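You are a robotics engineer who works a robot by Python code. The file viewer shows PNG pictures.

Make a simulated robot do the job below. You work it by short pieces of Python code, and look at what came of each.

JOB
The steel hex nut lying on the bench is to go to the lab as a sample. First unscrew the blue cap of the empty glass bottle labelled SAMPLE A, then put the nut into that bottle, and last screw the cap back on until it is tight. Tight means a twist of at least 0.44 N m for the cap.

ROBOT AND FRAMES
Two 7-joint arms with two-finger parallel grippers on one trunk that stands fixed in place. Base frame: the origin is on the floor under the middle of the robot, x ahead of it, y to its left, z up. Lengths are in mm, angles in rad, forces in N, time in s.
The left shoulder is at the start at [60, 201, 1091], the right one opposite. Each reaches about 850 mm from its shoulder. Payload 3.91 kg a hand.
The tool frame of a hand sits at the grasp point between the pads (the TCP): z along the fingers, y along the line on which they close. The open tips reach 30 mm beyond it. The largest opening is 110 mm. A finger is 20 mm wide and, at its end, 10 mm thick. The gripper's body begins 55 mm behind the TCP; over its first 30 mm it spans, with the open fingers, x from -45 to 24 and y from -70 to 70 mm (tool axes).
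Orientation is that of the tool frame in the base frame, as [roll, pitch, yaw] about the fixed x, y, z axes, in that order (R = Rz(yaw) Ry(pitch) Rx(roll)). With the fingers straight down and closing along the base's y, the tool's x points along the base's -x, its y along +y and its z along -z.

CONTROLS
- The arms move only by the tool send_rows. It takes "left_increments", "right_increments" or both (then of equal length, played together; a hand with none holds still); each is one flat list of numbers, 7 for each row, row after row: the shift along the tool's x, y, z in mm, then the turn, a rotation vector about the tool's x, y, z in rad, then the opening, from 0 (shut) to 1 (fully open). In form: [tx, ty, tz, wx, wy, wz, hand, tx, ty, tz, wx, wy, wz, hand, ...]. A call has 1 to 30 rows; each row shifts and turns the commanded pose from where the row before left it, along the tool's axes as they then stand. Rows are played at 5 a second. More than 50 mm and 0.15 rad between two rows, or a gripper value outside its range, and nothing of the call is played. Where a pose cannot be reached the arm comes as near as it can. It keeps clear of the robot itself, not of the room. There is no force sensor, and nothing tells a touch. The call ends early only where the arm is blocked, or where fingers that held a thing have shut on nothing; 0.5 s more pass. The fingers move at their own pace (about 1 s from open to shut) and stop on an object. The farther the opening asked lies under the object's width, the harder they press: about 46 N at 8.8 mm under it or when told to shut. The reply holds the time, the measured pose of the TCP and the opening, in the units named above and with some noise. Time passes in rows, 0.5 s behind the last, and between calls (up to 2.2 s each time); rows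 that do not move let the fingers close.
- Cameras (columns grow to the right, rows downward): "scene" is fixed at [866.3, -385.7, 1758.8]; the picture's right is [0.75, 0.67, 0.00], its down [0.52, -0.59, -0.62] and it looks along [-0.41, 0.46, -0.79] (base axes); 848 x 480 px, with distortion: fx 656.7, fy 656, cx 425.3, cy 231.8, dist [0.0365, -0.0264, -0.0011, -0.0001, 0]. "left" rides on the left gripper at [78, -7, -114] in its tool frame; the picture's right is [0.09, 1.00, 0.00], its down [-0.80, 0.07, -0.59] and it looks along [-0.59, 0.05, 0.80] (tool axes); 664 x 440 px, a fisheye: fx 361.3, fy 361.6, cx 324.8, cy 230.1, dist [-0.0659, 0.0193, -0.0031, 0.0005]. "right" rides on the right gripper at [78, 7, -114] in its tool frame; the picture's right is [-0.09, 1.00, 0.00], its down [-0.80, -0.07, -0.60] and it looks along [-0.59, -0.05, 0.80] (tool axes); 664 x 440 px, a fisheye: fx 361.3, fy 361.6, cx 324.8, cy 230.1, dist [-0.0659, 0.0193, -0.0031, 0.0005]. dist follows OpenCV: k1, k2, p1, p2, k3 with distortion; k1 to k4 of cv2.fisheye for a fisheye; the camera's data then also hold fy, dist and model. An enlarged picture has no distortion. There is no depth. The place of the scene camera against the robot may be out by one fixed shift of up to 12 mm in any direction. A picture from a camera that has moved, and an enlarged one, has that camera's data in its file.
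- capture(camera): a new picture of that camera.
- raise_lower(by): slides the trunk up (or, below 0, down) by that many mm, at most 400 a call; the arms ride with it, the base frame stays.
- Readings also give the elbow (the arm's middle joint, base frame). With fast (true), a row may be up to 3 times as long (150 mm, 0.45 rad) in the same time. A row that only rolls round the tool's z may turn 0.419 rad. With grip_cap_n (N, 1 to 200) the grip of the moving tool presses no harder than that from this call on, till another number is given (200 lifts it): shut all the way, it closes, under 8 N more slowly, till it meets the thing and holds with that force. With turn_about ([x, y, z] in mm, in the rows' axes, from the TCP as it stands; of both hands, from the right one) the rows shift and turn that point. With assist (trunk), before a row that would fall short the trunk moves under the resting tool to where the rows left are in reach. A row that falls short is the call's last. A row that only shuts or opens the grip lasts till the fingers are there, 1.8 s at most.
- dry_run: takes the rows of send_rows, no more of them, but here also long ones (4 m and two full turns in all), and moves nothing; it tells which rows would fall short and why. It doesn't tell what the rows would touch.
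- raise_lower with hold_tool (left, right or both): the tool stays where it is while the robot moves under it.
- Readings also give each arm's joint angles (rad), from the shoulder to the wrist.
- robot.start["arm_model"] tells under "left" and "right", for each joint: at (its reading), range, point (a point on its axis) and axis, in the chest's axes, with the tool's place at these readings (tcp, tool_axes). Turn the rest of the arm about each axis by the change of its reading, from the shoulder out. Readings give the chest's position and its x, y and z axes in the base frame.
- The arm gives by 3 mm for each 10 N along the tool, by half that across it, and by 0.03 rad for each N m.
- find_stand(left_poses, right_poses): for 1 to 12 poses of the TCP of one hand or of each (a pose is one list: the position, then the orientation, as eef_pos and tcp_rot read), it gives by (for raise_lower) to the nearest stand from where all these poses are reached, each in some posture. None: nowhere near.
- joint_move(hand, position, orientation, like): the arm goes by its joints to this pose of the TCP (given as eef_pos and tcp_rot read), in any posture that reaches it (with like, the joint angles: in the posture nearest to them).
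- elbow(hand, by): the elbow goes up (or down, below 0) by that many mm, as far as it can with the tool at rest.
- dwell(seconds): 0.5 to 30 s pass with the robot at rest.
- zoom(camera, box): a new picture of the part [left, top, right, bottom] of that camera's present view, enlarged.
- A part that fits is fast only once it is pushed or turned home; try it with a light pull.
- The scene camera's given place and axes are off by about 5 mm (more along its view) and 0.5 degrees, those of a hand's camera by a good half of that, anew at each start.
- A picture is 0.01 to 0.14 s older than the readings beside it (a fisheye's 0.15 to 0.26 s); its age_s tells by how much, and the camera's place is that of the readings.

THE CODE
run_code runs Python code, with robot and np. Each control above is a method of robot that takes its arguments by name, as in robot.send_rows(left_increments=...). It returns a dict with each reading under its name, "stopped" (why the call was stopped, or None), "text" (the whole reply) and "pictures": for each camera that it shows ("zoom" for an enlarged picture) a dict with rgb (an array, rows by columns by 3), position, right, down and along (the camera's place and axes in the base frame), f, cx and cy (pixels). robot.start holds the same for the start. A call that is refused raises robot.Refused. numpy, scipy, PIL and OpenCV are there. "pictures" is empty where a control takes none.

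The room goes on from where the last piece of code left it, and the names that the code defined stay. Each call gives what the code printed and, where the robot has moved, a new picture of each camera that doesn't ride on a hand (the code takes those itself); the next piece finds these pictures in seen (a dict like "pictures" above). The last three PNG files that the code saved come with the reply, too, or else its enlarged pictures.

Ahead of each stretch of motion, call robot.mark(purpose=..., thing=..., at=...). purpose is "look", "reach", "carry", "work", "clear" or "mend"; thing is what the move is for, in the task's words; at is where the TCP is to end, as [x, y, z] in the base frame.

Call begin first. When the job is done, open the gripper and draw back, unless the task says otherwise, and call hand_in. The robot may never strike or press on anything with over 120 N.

Request:
begin()

```text
The code runs in /workdir/runs/start0.
clock: 0.0
left_eef_pos: [366.4, 93.3, 1226.4]
left_tcp_rot: [-3.141, -0.001, 3.14]
left_opening: 110.1
left_joint angles: [-0.644, 0.199, -0.021, 1.525, -0.279, 1.623, 0.635]
left_elbow: [113.8, 276.1, 1414.7]
right_eef_pos: [394.6, -208.2, 1227.3]
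right_tcp_rot: [3.141, -0.002, -3.141]
right_opening: 110.1
right_joint angles: [-0.635, 0.12, -0.354, 1.497, -0.295, 1.628, 0.278]
right_elbow: [94.2, -293.4, 1412.0]
trunk travel left (down, up): [-535.0, 55.0]
chest position: [2.2, 0.1, 1090.7]
chest axes: [[1.0, -0.0002, -0.0013], [0.0002, 1.0, 0.0002], [0.0013, -0.0002, 1.0]]
at 0 s; pictures: scene
```

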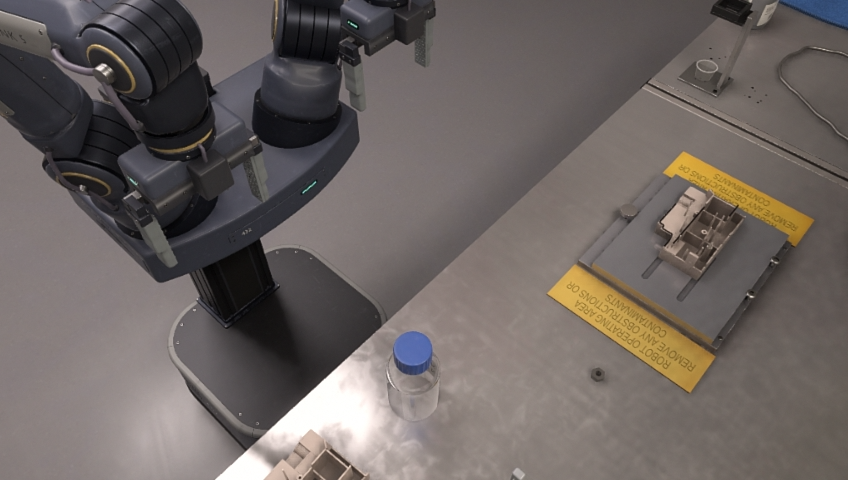

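```python
import json
from PIL import Image
print(robot.start.keys())
print(robot.start['text'])
print(robot.start['arm_model'])
P0=robot.start['pictures']['scene']
print({k:v for k,v in P0.items() if k!='rgb'})
L=robot.capture(camera='left'); R=robot.capture(camera='right')
print(L['text'])
Image.fromarray(L['pictures']['left']['rgb']).save('l.png');Image.fromarray(R['pictures']['right']['rgb']).save('r.png')
z=robot.zoom(camera='scene',box=[340,310,500,440])
Image.fromarray(z['pictures']['zoom']['rgb']).save('z.png')
print({k:v for k,v in z['pictures']['zoom'].items() if k!='rgb'})
print({k:v for k,v in L['pictures']['left'].items() if k!='rgb'})
```

```text
dict_keys(['stopped', 'text', 'clock', 'left_eef_pos', 'left_tcp_rot', 'left_opening', 'left_joint angles', 'left_elbow', 'right_eef_pos', 'right_tcp_rot', 'right_opening', 'right_joint angles', 'right_elbow', 'trunk travel left (down, up)', 'chest position', 'chest axes', 'pictures', 'arm_model'])
clock: 0.0
left_eef_pos: [366.4, 93.3, 1226.4]
left_tcp_rot: [-3.141, -0.001, 3.14]
left_opening: 110.1
left_joint angles: [-0.644, 0.199, -0.021, 1.525, -0.279, 1.623, 0.635]
left_elbow: [113.8, 276.1, 1414.7]
right_eef_pos: [394.6, -208.2, 1227.3]
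right_tcp_rot: [3.141, -0.002, -3.141]
right_opening: 110.1
right_joint angles: [-0.635, 0.12, -0.354, 1.497, -0.295, 1.628, 0.278]
right_elbow: [94.2, -293.4, 1412.0]
trunk travel left (down, up): [-535.0, 55.0]
chest position: [2.2, 0.1, 1090.7]
chest axes: [[1.0, -0.0002, -0.0013], [0.0002, 1.0, 0.0002], [0.0013, -0.0002, 1.0]]
{'left': {'at': [-0.6435, 0.19914, -0.02182, 1.52577, -0.27908, 1.62351, 0.63565], 'range': [[-2.25147, 2.25147], [-1.46608, 2.05949], [-2.56563, 2.56563], [0.03491, 2.6529], [-2.86234, 2.86234], [-2.00713, 2.00713], [-3.00197, 3.00197]], 'point': [[58.8, 146.4, -150.9], [58.6, 201.7, 0.3], [74.5, 224.5, 97.8], [111.7, 277.6, 325.3], [191.9, 218.4, 330.7], [362.3, 92.6, 342.3], [362.5, 92.6, 272.3]], 'axis': [[-0.0012, 0.3431, 0.9393], [0.6004, 0.7514, -0.2737], [-0.157, -0.2248, -0.9617], [0.5832, 0.7648, -0.274], [-0.8033, 0.5931, -0.0544], [0.5939, 0.8045, 0.0012], [-0.002, 0.0, 1.0]], 'slides': [False, False, False, False, False, False, False], 'tcp': [362.7, 92.6, 137.3], 'tool_axes': [[-1.0, 0.0002, -0.002], [0.0002, 1.0, 0.0], [0.002, 0.0, -1.0]]}, 'right': {'at': [-0.63443, 0.12008, -0.35378, 1.49767, -0.29461, 1.62839, 0.27803], 'range': [[-2.25147, 2.25147], [-1.46608, 2.05949], [-2.56563, 2.56563], [0.03491, 2.6529], [-2.86234, 2.86234], [-2.00713, 2.00713], [-3.00197, 3.00197]], 'point': [[58.8, -146.0, -150.9], [58.6, -201.2, 0.3], [68.3, -228.9, 97.4], [90.8, -293.6, 323.9], [186.6, -266.2, 329.8], [390.3, -208.1, 342.3], [390.4, -208.1, 272.3]], 'axis': [[0.0012, 0.3427, -0.9395], [-0.5931, 0.7566, 0.2752], [0.0952, -0.2735, 0.9572], [-0.2793, 0.9155, 0.2894], [0.9599, 0.2741, 0.0592], [-0.2746, 0.9616, -0.0005], [0.0016, 0.0, -1.0]], 'slides': [False, False, False, False, False, False, False], 'tcp': [390.6, -208.1, 137.3], 'tool_axes':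 [[-1.0, -0.0001, -0.0016], [-0.0001, 1.0, 0.0], [0.0016, 0.0, -1.0]]}}
{'position': array([ 866.3, -385.7, 1758.8]), 'right': array([0.7456, 0.6664, 0.    ]), 'down': array([ 0.5239, -0.5863, -0.6179]), 'along': array([-0.4117,  0.4607, -0.7863]), 'f': 656.7, 'cx': 425.3, 'cy': 231.8, 'fy': 656.0, 'dist': array([ 0.0365, -0.0264, -0.0011, -0.0001,  0.    ]), 'model': 'radial', 'age_s': 0.02}
taken
{'position': array([ 866.3, -385.7, 1758.8]), 'right': array([0.7456, 0.6664, 0.    ]), 'down': array([ 0.5239, -0.5863, -0.6179]), 'along': array([-0.4117,  0.4607, -0.7863]), 'f': 2440.0, 'cx': 443.4, 'cy': -290.7, 'age_s': 0.02}
{'position': array([ 287.8,   85.9, 1340.3]), 'right': array([-0.0887,  0.9961,  0.0011]), 'down': array([0.8009, 0.0707, 0.5946]), 'along': array([ 0.5922,  0.0535, -0.804 ]), 'f': 361.3, 'cx': 324.8, 'cy': 230.1, 'fy': 361.6, 'dist': array([-0.0659,  0.0193, -0.0031,  0.0005]), 'model': 'fisheye', 'age_s': 0.241}
at 0 s; pictures: l.png, r.png, z.png
```

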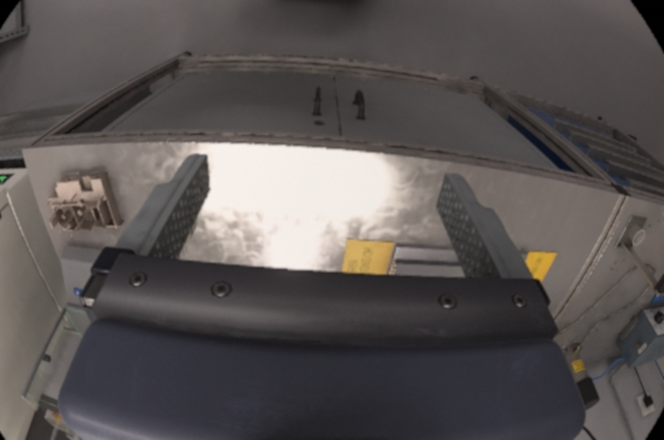

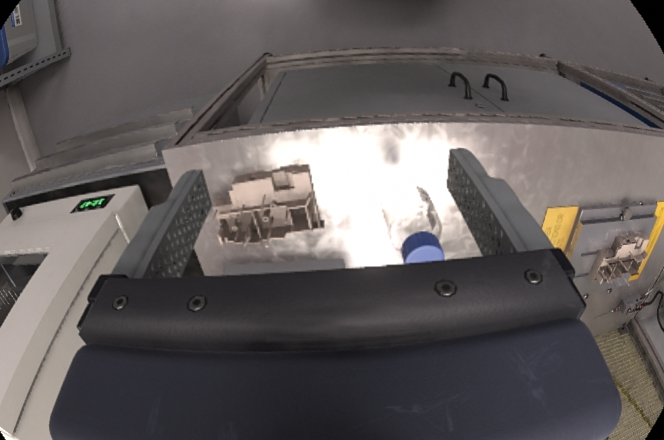

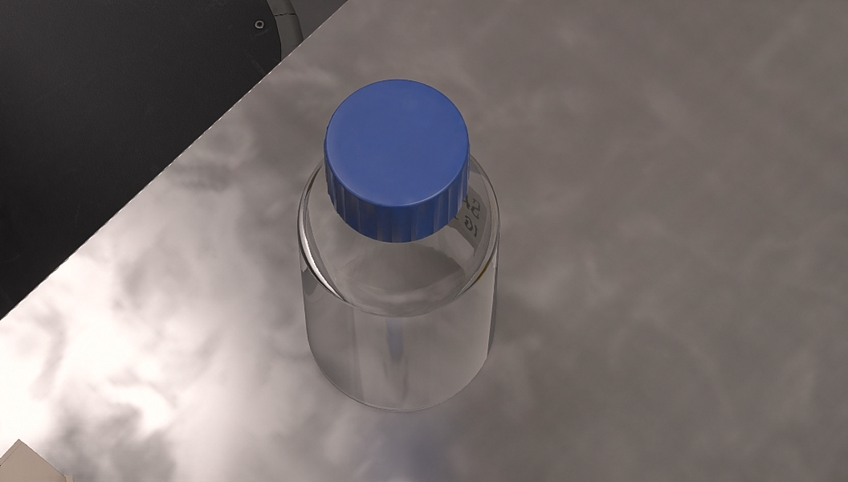

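```python
import cv2
from scipy.spatial.transform import Rotation as Rot
def axes(P):
    M=np.array([P['right'],P['down'],P['along']],float).T
    u,s,vt=np.linalg.svd(M); return u@vt
def ray(P,u,v):
    fy=P.get('fy',P['f']); K=np.array([[P['f'],0,P['cx']],[0,fy,P['cy']],[0,0,1.]])
    pt=np.array([[[u,v]]],float)
    m=P.get('model')
    if m=='fisheye': x=cv2.fisheye.undistortPoints(pt,K,np.array(P['dist'],float))[0,0]
    elif m=='radial': x=cv2.undistortPoints(pt,K,np.array(P['dist'],float))[0,0]
    else: x=np.array([(u-P['cx'])/P['f'],(v-P['cy'])/fy])
    d=axes(P)@np.array([x[0],x[1],1.]); return np.array(P['position'],float),d/np.linalg.norm(d)
def proj(P,X):
    X=np.atleast_2d(np.array(X,float)); c=(X-np.array(P['position']))@axes(P)
    fy=P.get('fy',P['f']); K=np.array([[P['f'],0,P['cx']],[0,fy,P['cy']],[0,0,1.]])
    m=P.get('model')
    if m=='fisheye': return cv2.fisheye.projectPoints(c[None],np.zeros(3),np.zeros(3),K,np.array(P['dist'],float))[0][0]
    d=np.array(P['dist'],float) if m=='radial' else np.zeros(5)
    return cv2.projectPoints(c,np.zeros(3),np.zeros(3),K,d)[0][:,0]
def atz(P,u,v,z):
    o,d=ray(P,u,v); return o+d*(z-o[2])/d[2]
def tri(*rs):
    A=np.zeros((3,3));b=np.zeros(3)
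    for o,d in rs:
        M=np.eye(3)-np.outer(d,d);A+=M;b+=M@o
    X=np.linalg.solve(A,b)
    return X,[round(float(np.linalg.norm(np.cross(X-o,d))),2) for o,d in rs]
def zoom(cam,box,name=None):
    p=robot.zoom(camera=cam,box=[int(round(b)) for b in box])['pictures']['zoom']
    if name: Image.fromarray(p['rgb']).save(name)
    return p
np.set_printoptions(precision=3,suppress=True)
Zb=z['pictures']['zoom']
Zr=zoom('right',[350,165,490,275],'zr.png')
Zn=zoom('scene',[560,345,640,405],'zn.png')
Zr2=zoom('right',[530,180,664,320],'zr2.png')
print(Zr['rgb'].shape,Zn['rgb'].shape,Zr2['rgb'].shape)
```

```text
(664, 664, 3) (482, 848, 3) (664, 664, 3)
at 0 s; pictures: zr.png, zn.png, zr2.png
```

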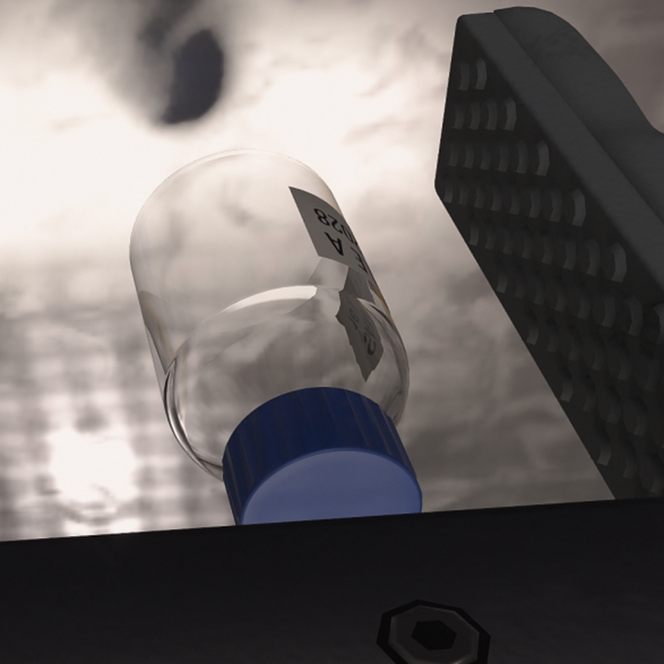

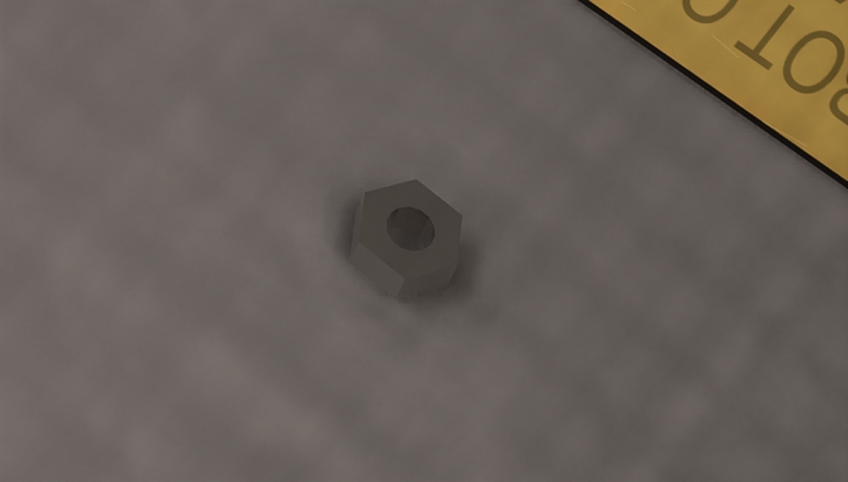

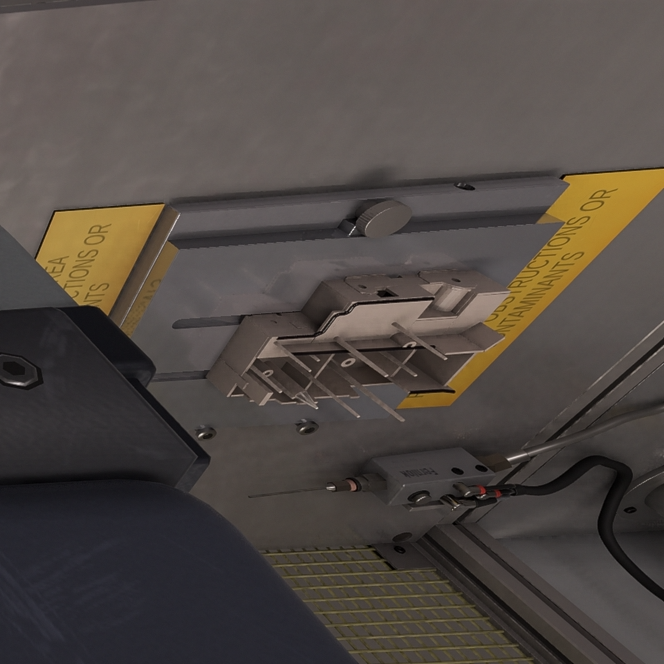

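```python
Zs=zoom('scene',[530,250,640,320],'zs.png')
Zl=zoom('left',[325,215,425,290],'zl.png')
print(Zr['position'],Zr['along'],Zr['f'])
X,e=tri(ray(Zb,397,143),ray(Zr,331,515));print(X,e)
```

```text
[ 313.2 -202.1 1340.6] [ 0.591 -0.052 -0.805] 1518.1
[ 596.201 -107.316 1031.363] [0.67, 0.67]
at 0 s; pictures: zs.png, zl.png
```

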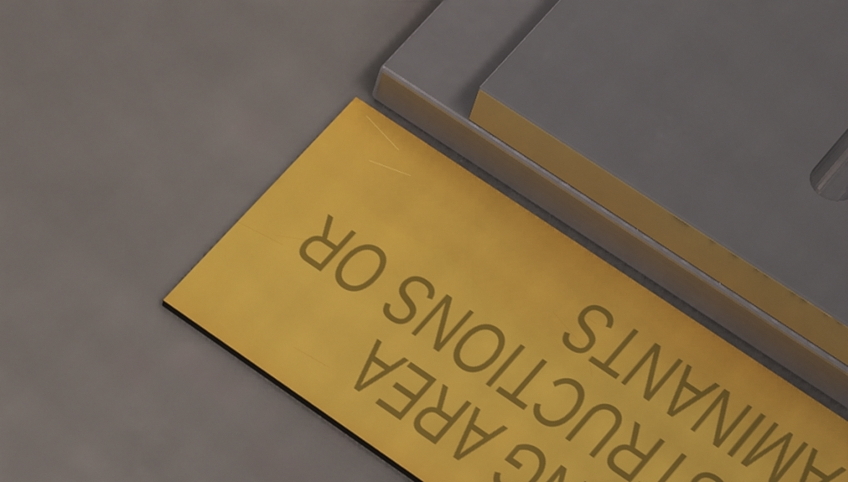

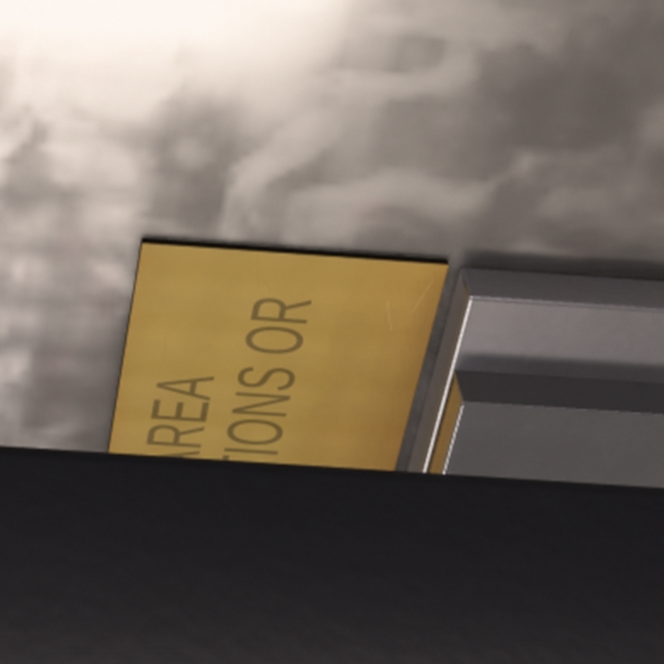

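```python
A=[ray(Zs,163,301),ray(Zl,142,242),ray(Zr2,54,211)]
B=[ray(Zs,357,97),ray(Zl,447,264),ray(Zr2,164,204)]
for S in (A,B):
    print('all',tri(*S)); print('sl',tri(S[0],S[1])); print('sr',tri(S[0],S[2])); print('lr',tri(S[1],S[2]))
for zz in (880,890,900,910):
    print(zz,'nut',atz(Zn,410,229,zz+10),'bottle front bottom',atz(Zb,400,411,zz), atz(Zr,235,149,zz))
# finger tips in scene
Zf1=zoom('scene',[320,10,450,120],'zf1.png');Zf2=zoom('scene',[110,140,290,280],'zf2.png')
for s,Z in (('left',Zf1),('right',Zf2)):
    p=np.array(robot.start[s+'_eef_pos']);Rm=Rot.from_euler('xyz',robot.start[s+'_tcp_rot']).as_matrix()
    im=Z['rgb'].copy()
    for x in(-10,10):
        for y in(-65,-55,55,65):
            q=proj(Z,p+Rm@[x,y,30])[0]; cv2.circle(im,tuple(int(round(a)) for a in q),2,(255,0,0),-1)
    Image.fromarray(im).save(s+'_tips.png')
```

```text
all (array([633.063, 156.659, 890.836]), [2.62, 3.89, 4.4])
sl (array([635.082, 154.755, 891.232]), [2.22, 2.22])
sr (array([633.636, 162.623, 885.081]), [1.38, 1.38])
lr (array([623.037, 150.846, 902.788]), [1.27, 1.27])
all (array([633.763, 234.084, 890.779]), [2.82, 4.33, 5.14])
sl (array([636.039, 232.086, 890.37 ]), [2.35, 2.35])
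sr (array([634.299, 241.08 , 885.225]), [2.15, 2.15])
lr (array([621.508, 224.68 , 905.603]), [0.93, 0.93])
880 nut [768.813  95.574 890.   ] bottle front bottom [ 616.219 -130.216  880.   ] [ 564.693 -107.921  880.   ]
890 nut [769.935  90.035 900.   ] bottle front bottom [ 619.065 -133.123  890.   ] [ 559.233 -109.965  890.   ]
900 nut [771.057  84.495 910.   ] bottle front bottom [ 621.91  -136.031  900.   ] [ 553.773 -112.01   900.   ]
910 nut [772.179  78.956 920.   ] bottle front bottom [ 624.756 -138.938  910.   ] [ 548.313 -114.055  910.   ]
at 0 s; pictures: zf2.png, left_tips.png, right_tips.png
```

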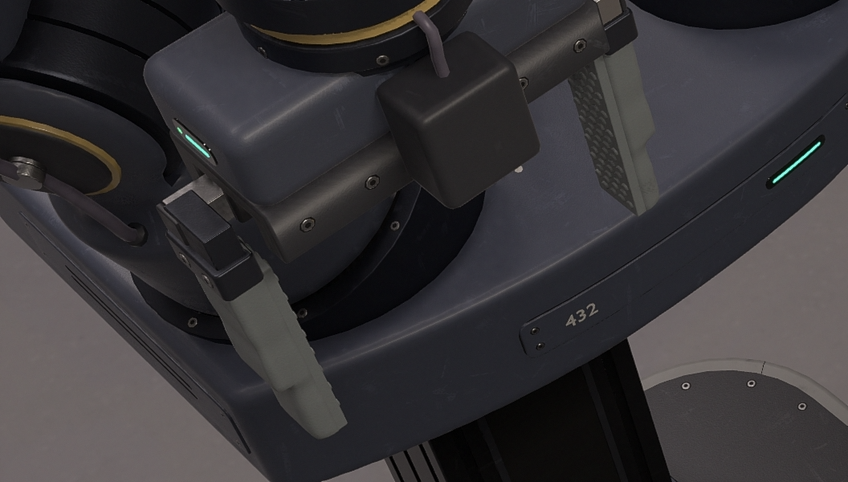

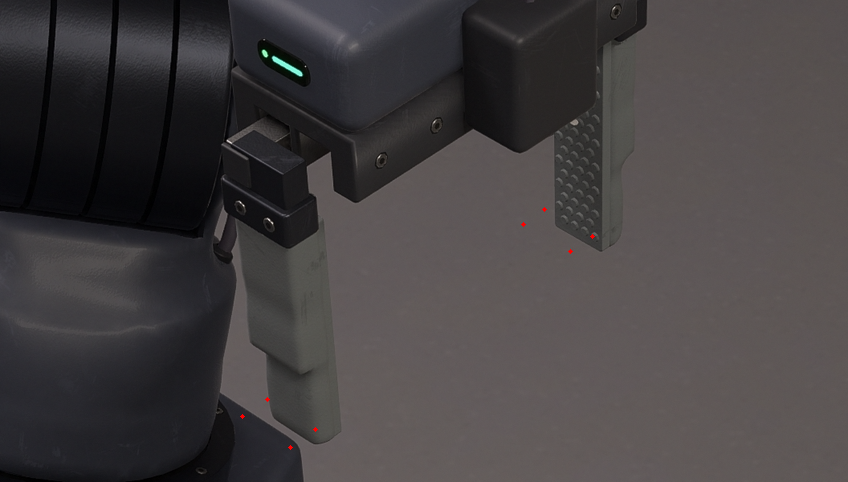

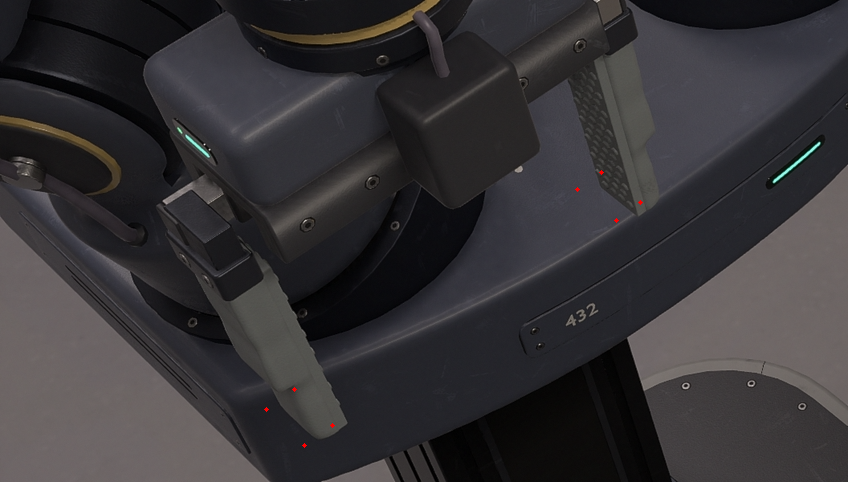

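```python
Zs2=zoom('scene',[600,130,740,230],'a.png')
Zl2=zoom('left',[500,170,660,300],'b.png')
Zs3=zoom('scene',[620,20,800,130],'c.png')
```

```text
at 0 s; pictures: a.png, b.png, c.png
```

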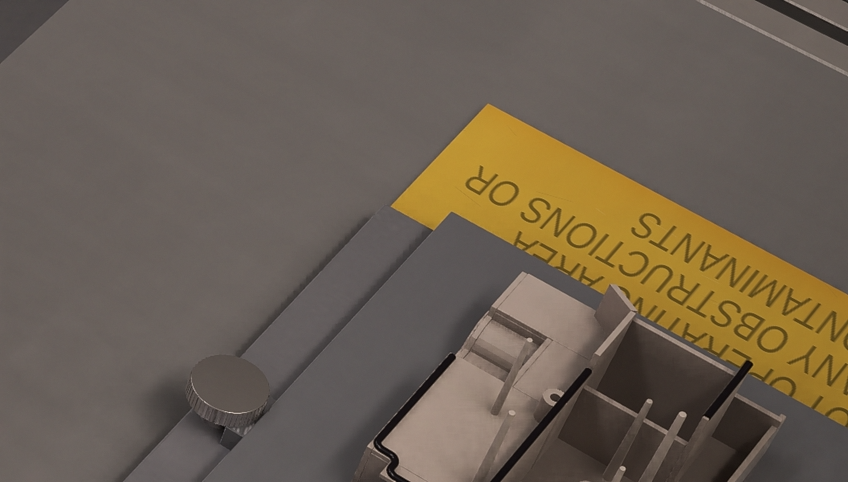

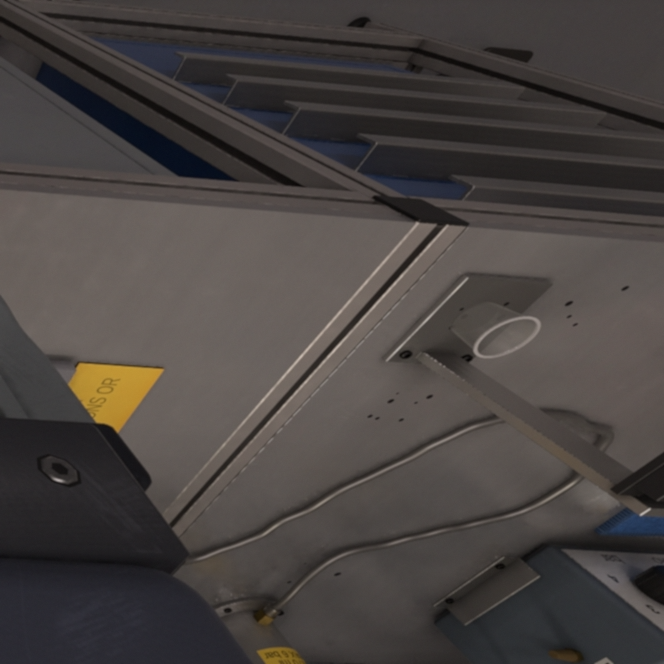

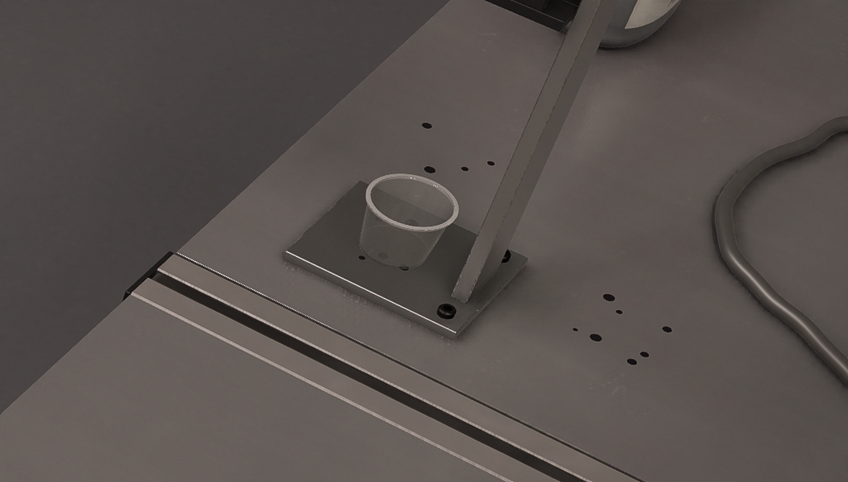

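```python
Zs4=zoom('scene',[250,410,380,480],'a2.png')
Zr4=zoom('right',[210,145,330,255],'b2.png')
Zl4=zoom('left',[35,155,135,245],'c2.png')
```

```text
at 0 s; pictures: a2.png, b2.png, c2.png
```

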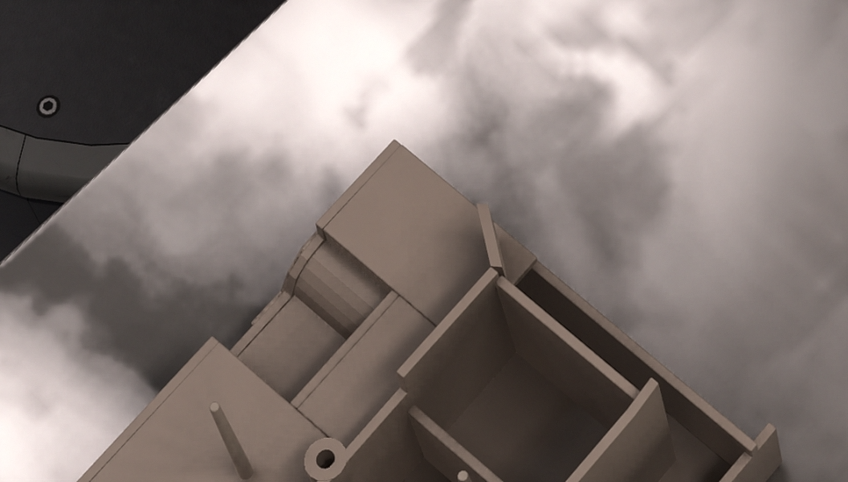

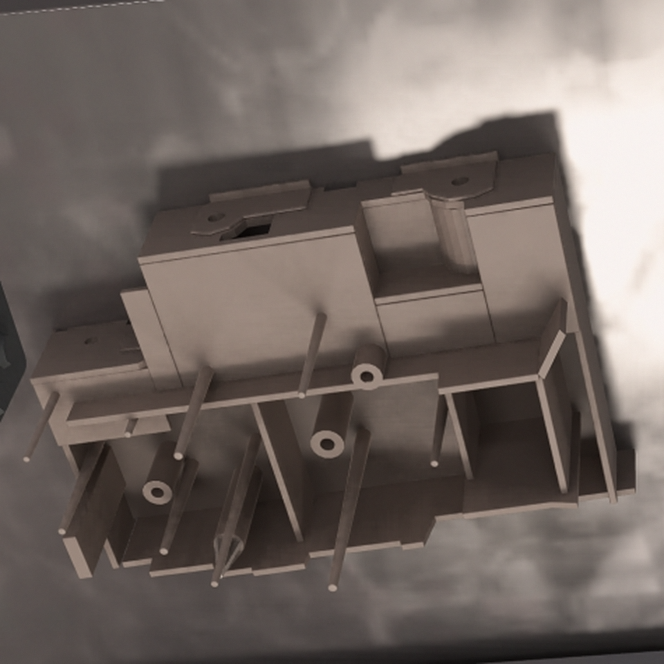

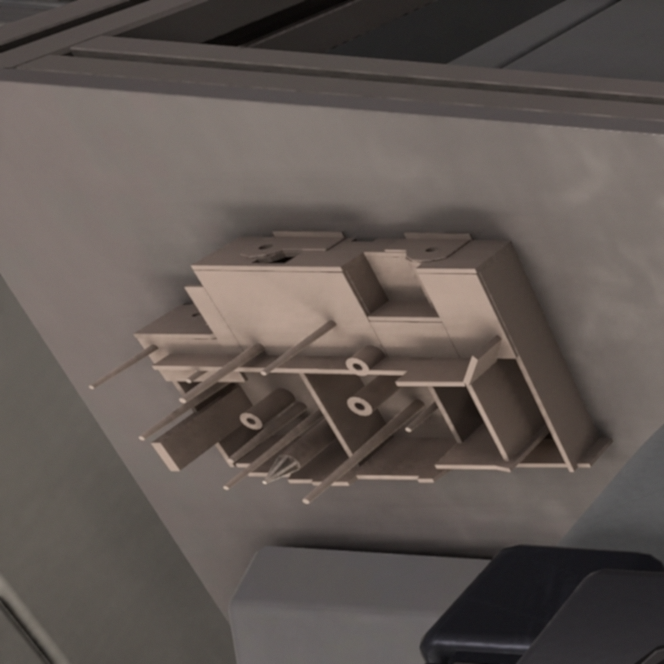

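```python
def pose(r,s):
    return np.array(r[s+'_eef_pos'],float),Rot.from_euler('xyz',r[s+'_tcp_rot']).as_matrix()
def mark_pts(Z,pts,im=None,col=(255,0,0),r=2):
    im=Z['rgb'].copy() if im is None else im
    for q in proj(Z,pts):
        if np.all(np.abs(q)<5000): cv2.circle(im,tuple(int(round(a)) for a in q),r,col,-1)
    return im
T={}
T['l-']=zoom('left',[150,135,240,225]);T['l+']=zoom('left',[410,155,500,245])
T['r-']=zoom('right',[150,150,240,240]);T['r+']=zoom('right',[415,130,505,220])
for s in('left','right'):
    p,Rm=pose(robot.start,s)
    pts=[p+Rm@[x,y,30] for x in(-10,10) for y in(-65,-55,55,65)]
    Image.fromarray(np.hstack([mark_pts(T[s[0]+k],pts) for k in '-+'])).save(s+'_own.png')
```

```text
at 0 s; pictures: left_own.png, right_own.png
```

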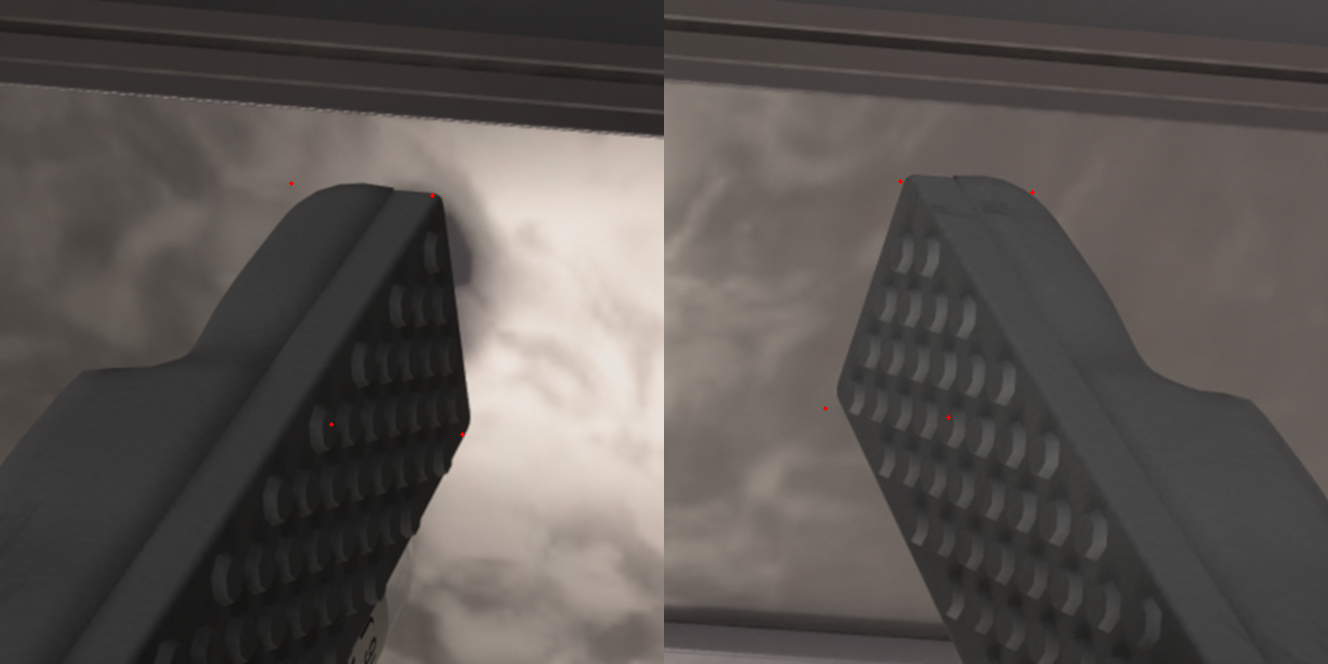

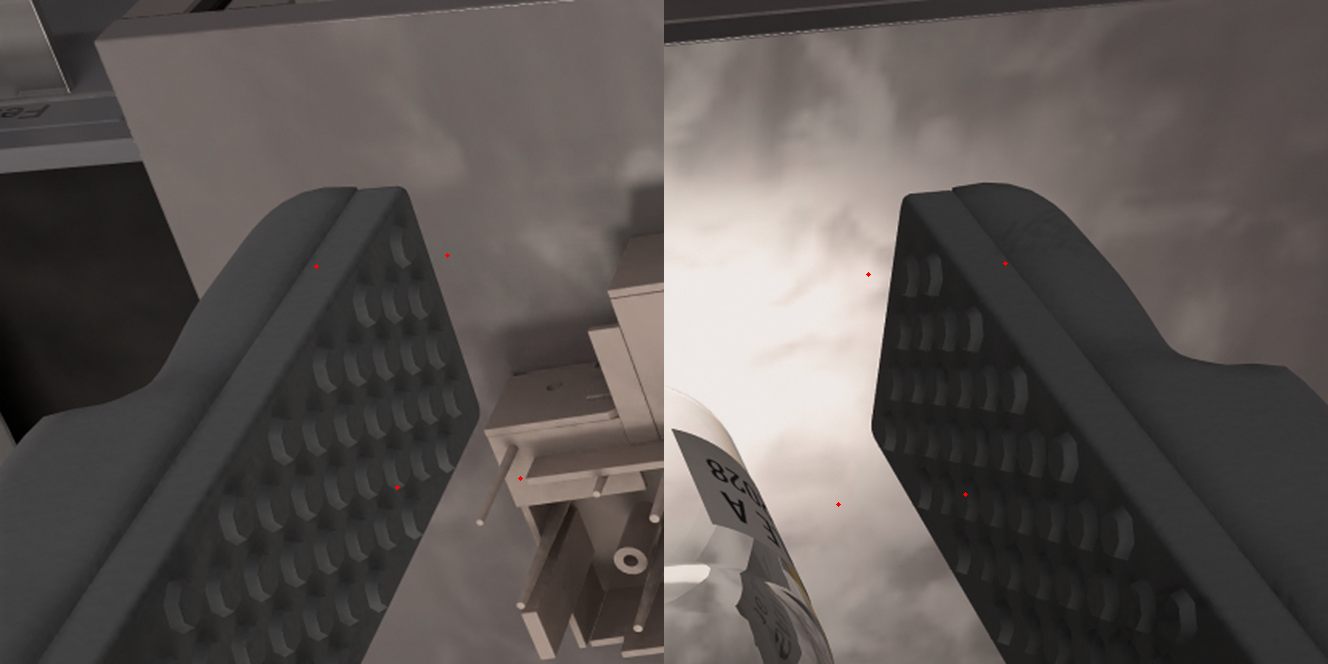

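```python
from scipy.optimize import least_squares
CORR={c:np.zeros(6) for c in('scene','left','right')}
def fix(P,cam,c=None):
    c=CORR[cam] if c is None else c
    M=axes(P);Q=dict(P);Q['position']=np.array(P['position'])+M@c[:3]
    M2=M@Rot.from_rotvec(c[3:]).as_matrix();Q['right'],Q['down'],Q['along']=M2.T
    return Q
known=[] # cam,P,pose,(sx,y),uv,sigma
pl=pose(robot.start,'left');pr=pose(robot.start,'right')
known+=[('left',T['l-'],pl,(1,-55),(441,195),5),('left',T['l-'],pl,(-1,-55),(471,422),5),('left',T['l+'],pl,(1,55),(242,175),5),('left',T['l+'],pl,(-1,55),(171,394),5)]
known+=[('right',T['r-'],pr,(1,-55),(404,186),5),('right',T['r-'],pr,(-1,-55),(481,414),5),('right',T['r+'],pr,(1,55),(239,195),5),('right',T['r+'],pr,(-1,55),(207,431),5)]
known+=[('scene',Zf1,pl,(1,55),(555,225),2.5),('scene',Zf1,pl,(-1,55),(602,252),2.5),('scene',Zf2,pr,(1,55),(602,186),2.5),('scene',Zf2,pr,(-1,55),(640,217),2.5),('scene',Zf1,pl,(-1,-55),(341,432),3),('scene',Zf2,pr,(-1,-55),(348,424),3)]
free={ # name: (on bench height offset or None, obs)
'A':(1.5,[('scene',Zs,163,301),('left',Zl,142,242),('right',Zr2,54,211)]),
'B':(1.5,[('scene',Zs,357,97),('left',Zl,447,264),('right',Zr2,164,204)]),
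'C':(1.5,[('scene',Zs2,488,103),('left',Zl2,164,368)]),
'knob':(None,[('scene',Zs2,228,384),('right',Zr2,386,219)]),
'h1':(None,[('scene',Zs3,427,126),('left',Zl2,625,288)]),
'h2':(None,[('scene',Zs3,429,169.5),('left',Zl2,569,303)]),
'h3':(None,[('scene',Zs3,608.5,297),('left',Zl2,430,397)]),
'p1':(None,[('scene',Zs4,394,140),('right',Zr4,553,197),('left',Zl4,476,269)]),
'p2':(None,[('scene',Zs4,325,459),('right',Zr4,367,376),('left',Zl4,357,366)]),
'p3':(None,[('scene',Zs4,214,407),('right',Zr4,301.5,395),('left',Zl4,264,372)]),
'p4':(None,[('scene',Zs4,213,337),('right',Zr4,353,226),('left',Zl4,342,266)]),
'p5':(None,[('right',Zr4,332,588),('left',Zl4,306,501)]),
'p6':(None,[('right',Zr4,26,459),('left',Zl4,92,387)]),
}
def BA(verbose=True):
    names=list(free)
    X0=[tri(*[ray(fix(P,c),u,v) for c,P,u,v in free[n][1]])[0] for n in names]
    def res(x):
        C={'scene':x[0:6],'left':x[6:12],'right':x[12:18]};hw,tz,zb=x[18:21];r=[]
        r+=list(C['scene']/[6,6,8,.007,.007,.007])
        for c in('left','right'): r+=list(C[c]/[2.5,2.5,4,.005,.005,.005])
        r+=[(hw-10)/.5,(tz-30)/.5]
        for c,P,(p,Rm),(sx,y),uv,sg in known:
            r+=list((proj(fix(P,c,C[c]),p+Rm@[sx*hw,y,tz])[0]-uv)/sg)
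        for i,n in enumerate(names):
            X=x[21+3*i:24+3*i]
            if free[n][0] is not None: r.append((X[2]-zb-free[n][0])/.3)
            for c,P,u,v in free[n][1]:
                r+=list((proj(fix(P,c,C[c]),X)[0]-[u,v])/(1.5 if c=='scene' else max(1.5,P['f']*.001)))
        return np.array(r)
    x0=np.r_[CORR['scene'],CORR['left'],CORR['right'],10,30,890,np.ravel(X0)]
    s=least_squares(res,x0,x_scale='jac');x=s.x;sd=np.sqrt(np.diag(np.linalg.inv(s.jac.T@s.jac)))
    CORR['scene'],CORR['left'],CORR['right']=x[0:6],x[6:12],x[12:18]
    print('cost',s.cost,len(s.fun)-len(x),'max',np.abs(s.fun).max());print(CORR,x[18:21],sd[:21])
    if verbose:
        for i,n in enumerate(names):print(n,x[21+3*i:24+3*i],sd[21+3*i:24+3*i])
    return s
s=BA()
print(tri(ray(fix(Zb,'scene'),397,143),ray(fix(Zr,'right'),331,515)))
```

```text
cost 17.964755915966347 55 max 2.213031194751193
{'scene': array([-4.944, -1.339,  6.156,  0.   , -0.003, -0.009]), 'left': array([ 0.212,  0.161, -0.715, -0.003, -0.005,  0.002]), 'right': array([0.187, 4.696, 7.736, 0.003, 0.   , 0.003])} [  9.636  30.015 899.725] [2.661 2.251 1.682 0.003 0.003 0.002 0.375 0.617 0.629 0.003 0.002 0.002
 0.372 0.615 0.616 0.003 0.002 0.002 0.134 0.488 1.433]
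A [628.914 149.038 901.172] [1.065 0.907 1.42 ]
B [629.247 224.76  901.269] [1.091 1.048 1.433]
C [630.45  567.862 901.234] [1.447 2.098 1.469]
knob [638.429 357.784 926.124] [1.202 2.031 2.205]
h1 [521.082 881.754 899.68 ] [1.754 4.616 2.957]
h2 [538.038 850.717 900.081] [1.723 4.344 2.885]
h3 [642.947 820.029 900.398] [1.772 3.971 2.828]
p1 [ 530.212 -241.3    922.759] [1.016 0.634 1.309]
p2 [ 571.046 -293.224  933.324] [1.084 0.684 1.368]
p3 [ 558.308 -303.674  959.823] [1.019 0.664 1.292]
p4 [ 533.707 -291.222  922.476] [1.059 0.696 1.366]
p5 [ 610.45  -304.781  969.05 ] [1.425 0.94  1.736]
p6 [ 575.296 -377.581  952.927] [1.454 1.229 1.916]
(array([ 592.646, -112.061, 1039.632]), [0.26, 0.26])
at 0 s; pictures: none, as the robot has not moved
```

```python
ZB=900.
def circ(c,r,z,n=60):
    a=np.linspace(0,2*np.pi,n,endpoint=False);return np.c_[c[0]+r*np.cos(a),c[1]+r*np.sin(a),np.full(n,z)]
def bluemask(im):
    f=im.astype(float);return ((f[...,2]>1.3*f[...,0]+4)&(f[...,2]>1.2*f[...,1])).astype(np.uint8)
def contour(m):
    cs,_=cv2.findContours(m,cv2.RETR_EXTERNAL,cv2.CHAIN_APPROX_NONE);return max(cs,key=cv2.contourArea)[:,0].astype(float)
def sil_res(P,pts3,pts2):
    h=cv2.convexHull(proj(P,pts3).astype(np.float32))
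    return np.array([cv2.pointPolygonTest(h,(float(a),float(b)),True)-.5 for a,b in pts2])
c1=contour(bluemask(Zb['rgb']))[::4];c2=contour(bluemask(Zr['rgb']));c2=c2[c2[:,1]<505][::4]
Fb,Fr=fix(Zb,'scene'),fix(Zr,'right')
def rr(x):
    p=np.r_[circ(x,x[2],x[3]),circ(x,x[2],x[4])]
    return np.r_[sil_res(Fb,p,c1),sil_res(Fr,p,c2)]
s=least_squares(rr,[592.6,-112,23.5,1040,1018],diff_step=1e-4,loss='soft_l1');print(s.x,np.std(s.fun))
x=s.x
pts=np.r_[circ(x,x[2],x[3]),circ(x,x[2],x[4]),circ(x,35,902),circ(x,35,985)]
Image.fromarray(mark_pts(Fb,pts,r=1)).save('a.png');Image.fromarray(mark_pts(Fr,pts,r=1)).save('b.png')
Fn=fix(Zn,'scene')
H=np.array([atz(Fn,u,v,910) for u,v in[(416,179),(462,215),(456,264),(404,278),(358,241),(365,192)]]);print(H,H.mean(0))
d=H-H.mean(0);print(np.linalg.norm(d,axis=1),np.degrees(np.arctan2(d[:,1],d[:,0])))
Image.fromarray(mark_pts(Fn,np.r_[H,H-[0,0,10]],r=1)).save('c.png')
F0=fix(P0,'scene');print('edge',atz(F0,216,479,900),atz(F0,640,90,900),'sign',atz(F0,690,391,901),'thing',atz(F0,518,474,910))
```

```text
[ 592.713 -111.866   22.639 1042.28  1014.079] 2.89792372287902
[[757.274  92.976 910.   ]
 [767.021  92.553 910.   ]
 [771.341  83.941 910.   ]
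 [766.125  75.617 910.   ]
 [756.347  76.119 910.   ]
 [752.05   84.825 910.   ]] [761.693  84.339 910.   ]
[9.702 9.791 9.656 9.783 9.805 9.656] [ 117.094   57.033   -2.359  -63.062 -123.039  177.112]
edge [ 481.986 -361.729  900.   ] [481.877 665.941 900.   ] sign [868.402 152.464 901.   ] thing [ 763.208 -101.824  910.   ]
at 0 s; pictures: a.png, b.png, c.png
```

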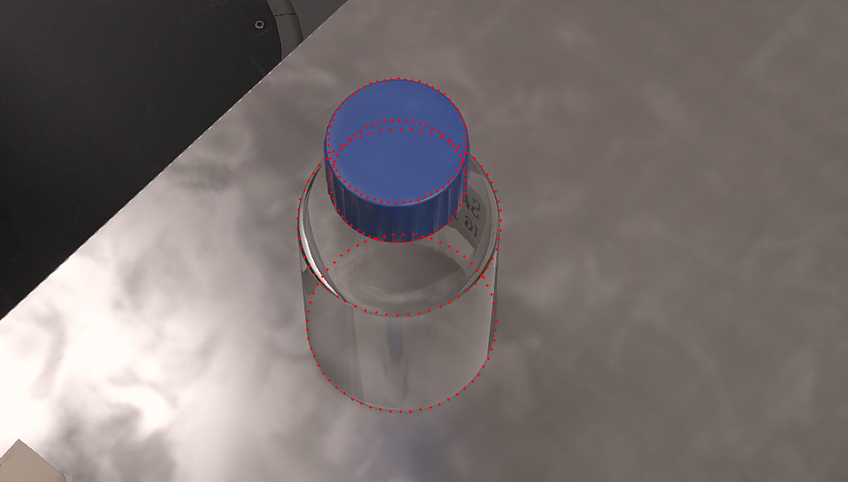

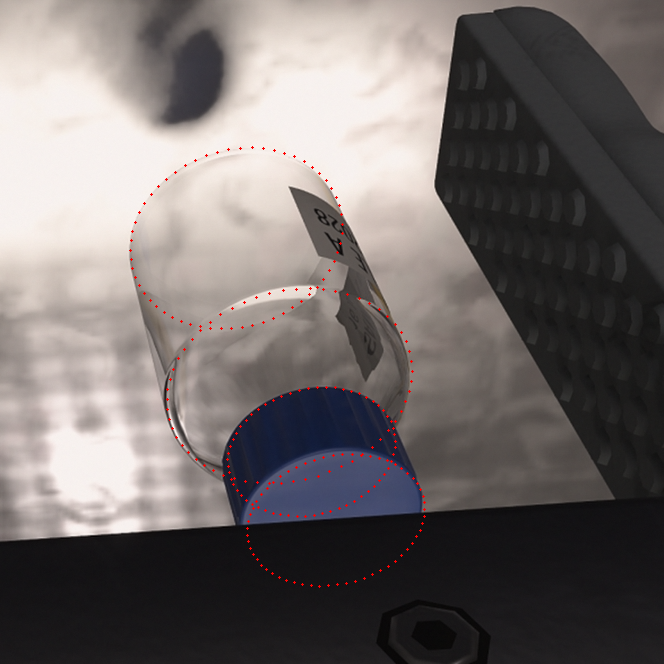

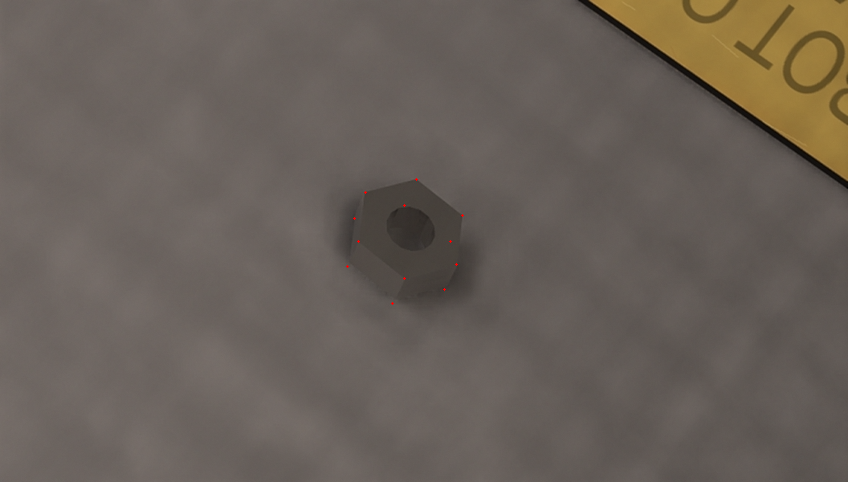

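```python
zoom('scene',[460,420,580,480],'a.png');zoom('left',[20,220,140,340],'b.png')
AM=robot.start['arm_model']
CH0=np.array(robot.start['chest position']);CA0=np.array(robot.start['chest axes']).T
def fk(s,q,ch=None,ca=None):
    ch=CH0 if ch is None else ch;ca=CA0 if ca is None else ca
    m=AM[s];Rm=np.eye(3);t=np.zeros(3);pts=[]
    for i in range(7):
        a=np.array(m['axis'][i]);a=a/np.linalg.norm(a);p=np.array(m['point'][i])
        pts.append(ch+ca@(Rm@p+t))
        Ri=Rot.from_rotvec(a*(q[i]-m['at'][i])).as_matrix()
        t=Rm@(p-Ri@p)+t;Rm=Rm@Ri
    return ch+ca@(Rm@np.array(m['tcp'])+t),ca@Rm@np.array(m['tool_axes']).T,np.array(pts)
for s in('left','right'):print(fk(s,robot.start[s+'_joint angles'])[:2])
def ik(s,p,Rm,q0,ch=None,w=.02):
    rg=np.array(AM[s]['range'])
    def r(q):
        a,b,_=fk(s,q,ch);return np.r_[(a-p)/100,Rot.from_matrix(b@Rm.T).as_rotvec()*2,(q-q0)*w]
    o=least_squares(r,np.clip(q0,rg[:,0]+.02,rg[:,1]-.02),bounds=(rg[:,0]+.01,rg[:,1]-.01));return o.x,np.linalg.norm(o.fun[:6])*100
def ori(head,dip,camup):
    h,d=np.radians([head,dip]);zt=np.array([np.cos(h)*np.cos(d),np.sin(h)*np.cos(d),-np.sin(d)])
    y=np.array([-np.sin(h),np.cos(h),0])*(-1 if camup else 1);return np.c_[np.cross(y,zt),y,zt]
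BC=np.array([592.7,-112.]);NUT=np.array([761.5,85.4])
ql=np.array(robot.start['left_joint angles']);qr=np.array(robot.start['right_joint angles'])
for cu in(0,1):
  for h in(-30,-45,-63,-80):
    Rm=ori(h,15,cu);p=np.r_[BC,950]-Rm[:,2]*8
    for dq in((0,) if not cu else (-3,3)):
        q0=ql.copy();q0[6]+=dq
        q,e=ik('left',p,Rm,q0);print(cu,h,q,round(e,1),fk('left',q)[2][3])
for cu in(0,1):
  for h in(-3,-63):
    for dip in(45,55,60,65):
        Rm=ori(h,dip,cu);p=np.r_[NUT,905]-Rm[:,2]*28;q0=ql.copy();q0[6]-=3*cu
        q,e=ik('left',p,Rm,q0);print('nut',cu,h,dip,q,round(e,1),fk('left',q)[2][3])
print(ik('right',np.r_[BC,1045],ori(0,90,0),qr))
print(ik('left',np.r_[BC,1045],ori(0,90,0),ql))
```

```text
(array([ 365.125,   92.151, 1227.942]), array([[-1.   ,  0.002,  0.002],
       [ 0.002,  1.   , -0.001],
       [-0.002, -0.001, -1.   ]]))
(array([ 393.142, -208.087, 1227.715]), array([[-1.   , -0.   ,  0.002],
       [-0.   ,  1.   ,  0.   ],
       [-0.002,  0.   , -1.   ]]))
0 -30 [-0.736  1.172 -0.374  1.736  0.014 -0.857  0.043] 0.1 [ 291.657   50.186 1285.769]
0 -45 [-0.357  1.095 -0.047  1.697 -0.474 -0.767 -0.058] 0.1 [ 342.386  156.164 1272.201]
0 -63 [ 0.008  1.14   0.314  1.547 -1.271 -0.527  0.224] 0.1 [ 367.88   252.204 1222.746]
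0 -80 [-0.15   1.178 -0.001  1.311 -1.722 -0.894  0.745] 0.1 [ 369.573  202.103 1228.34 ]
1 -30 [-0.809  1.203 -0.471  1.736  0.007 -0.857 -2.992] 0.1 [ 278.421   28.862 1283.229]
1 -30 [-0.595  1.135 -0.192  1.736  0.028 -0.861  2.992] 0.1 [ 314.566   89.277 1283.757]
1 -45 [-0.529  1.121 -0.274  1.697 -0.482 -0.845 -2.992] 0.1 [ 323.582  107.972 1281.667]
1 -45 [-0.284  1.096  0.049  1.697 -0.463 -0.736  2.992] 0.1 [ 349.302  175.532 1265.017]
1 -63 [-0.01   1.135  0.288  1.547 -1.263 -0.544 -2.907] 0.1 [ 367.205  247.668 1225.939]
1 -63 [ 0.35   1.361  0.867  1.548 -1.32  -0.111  2.992] 0.3 [ 371.297  332.295 1118.341]
1 -80 [-0.147  1.179  0.004  1.311 -1.726 -0.892 -2.396] 0.1 [ 369.736  202.891 1227.969]
1 -80 [ 0.443  1.588  1.192  1.311 -0.512  0.505  1.849] 0.1 [ 366.187  335.531 1035.859]
nut 0 -3 45 [-0.374  1.167 -0.394  1.14  -0.525  0.182  0.635] 0.1 [ 350.059  140.515 1254.655]
nut 0 -3 55 [-0.244  1.176 -0.141  0.953 -0.535  0.517  0.465] 0.0 [ 363.55   175.557 1238.85 ]
nut 0 -3 60 [-0.219  1.213 -0.091  0.83  -0.478  0.68   0.373] 0.0 [ 369.816  177.445 1225.62 ]
nut 0 -3 65 [-0.206  1.27  -0.066  0.678 -0.423  0.851  0.295] 0.0 [ 376.746  173.844 1207.638]
nut 0 -63 45 [ 0.178  1.359  0.494  0.535 -0.098  0.974 -1.258] 0.1 [ 386.03   280.823 1137.633]
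nut 0 -63 55 [ 0.056  1.402  0.329  0.353 -0.124  1.133 -1.151] 0.1 [ 393.418  238.59  1138.035]
nut 0 -63 60 [-0.008  1.475  0.233  0.169 -0.116  1.266 -1.115] 0.4 [ 397.207  210.188 1122.061]
nut 0 -63 65 [-0.051  1.529  0.157  0.045 -0.125  1.354 -1.079] 5.2 [ 398.021  190.34  1109.943]
nut 1 -3 45 [-0.362  1.162 -0.369  1.141 -0.605  0.189 -2.445] 0.1 [ 350.851  144.508 1254.698]
nut 1 -3 55 [-0.231  1.174 -0.112  0.954 -0.577  0.524 -2.655] 0.0 [ 364.244  179.299 1238.042]
nut 1 -3 60 [-0.21   1.212 -0.067  0.831 -0.51   0.684 -2.755] 0.0 [ 370.334  180.331 1224.917]
nut 1 -3 65 [-0.2    1.269 -0.045  0.679 -0.447  0.853 -2.838] 0.0 [ 377.085  175.869 1207.183]
nut 1 -63 45 [ 0.37   1.21   0.718  1.272 -1.57   0.25  -2.992] 95.8 [ 355.702  349.853 1163.761]
nut 1 -63 55 [ 0.323  1.216  0.771  1.236 -1.57   0.48  -2.992] 102.3 [ 361.429  336.211 1166.759]
nut 1 -63 60 [ 0.294  1.223  0.79   1.211 -1.569  0.587 -2.992] 105.9 [ 364.949  327.565 1167.56 ]
nut 1 -63 65 [ 0.263  1.232  0.804  1.182 -1.569  0.688 -2.992] 109.8 [ 368.641  317.897 1168.086]
(array([-0.381,  0.867, -0.259,  1.052, -0.151,  1.314,  0.248]), np.float64(0.02279063703283057))
(array([-0.584,  1.317, -0.017,  0.392, -0.275,  1.626,  0.59 ]), np.float64(0.15104891877560495))
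at 0 s; pictures: a.png, b.png
```

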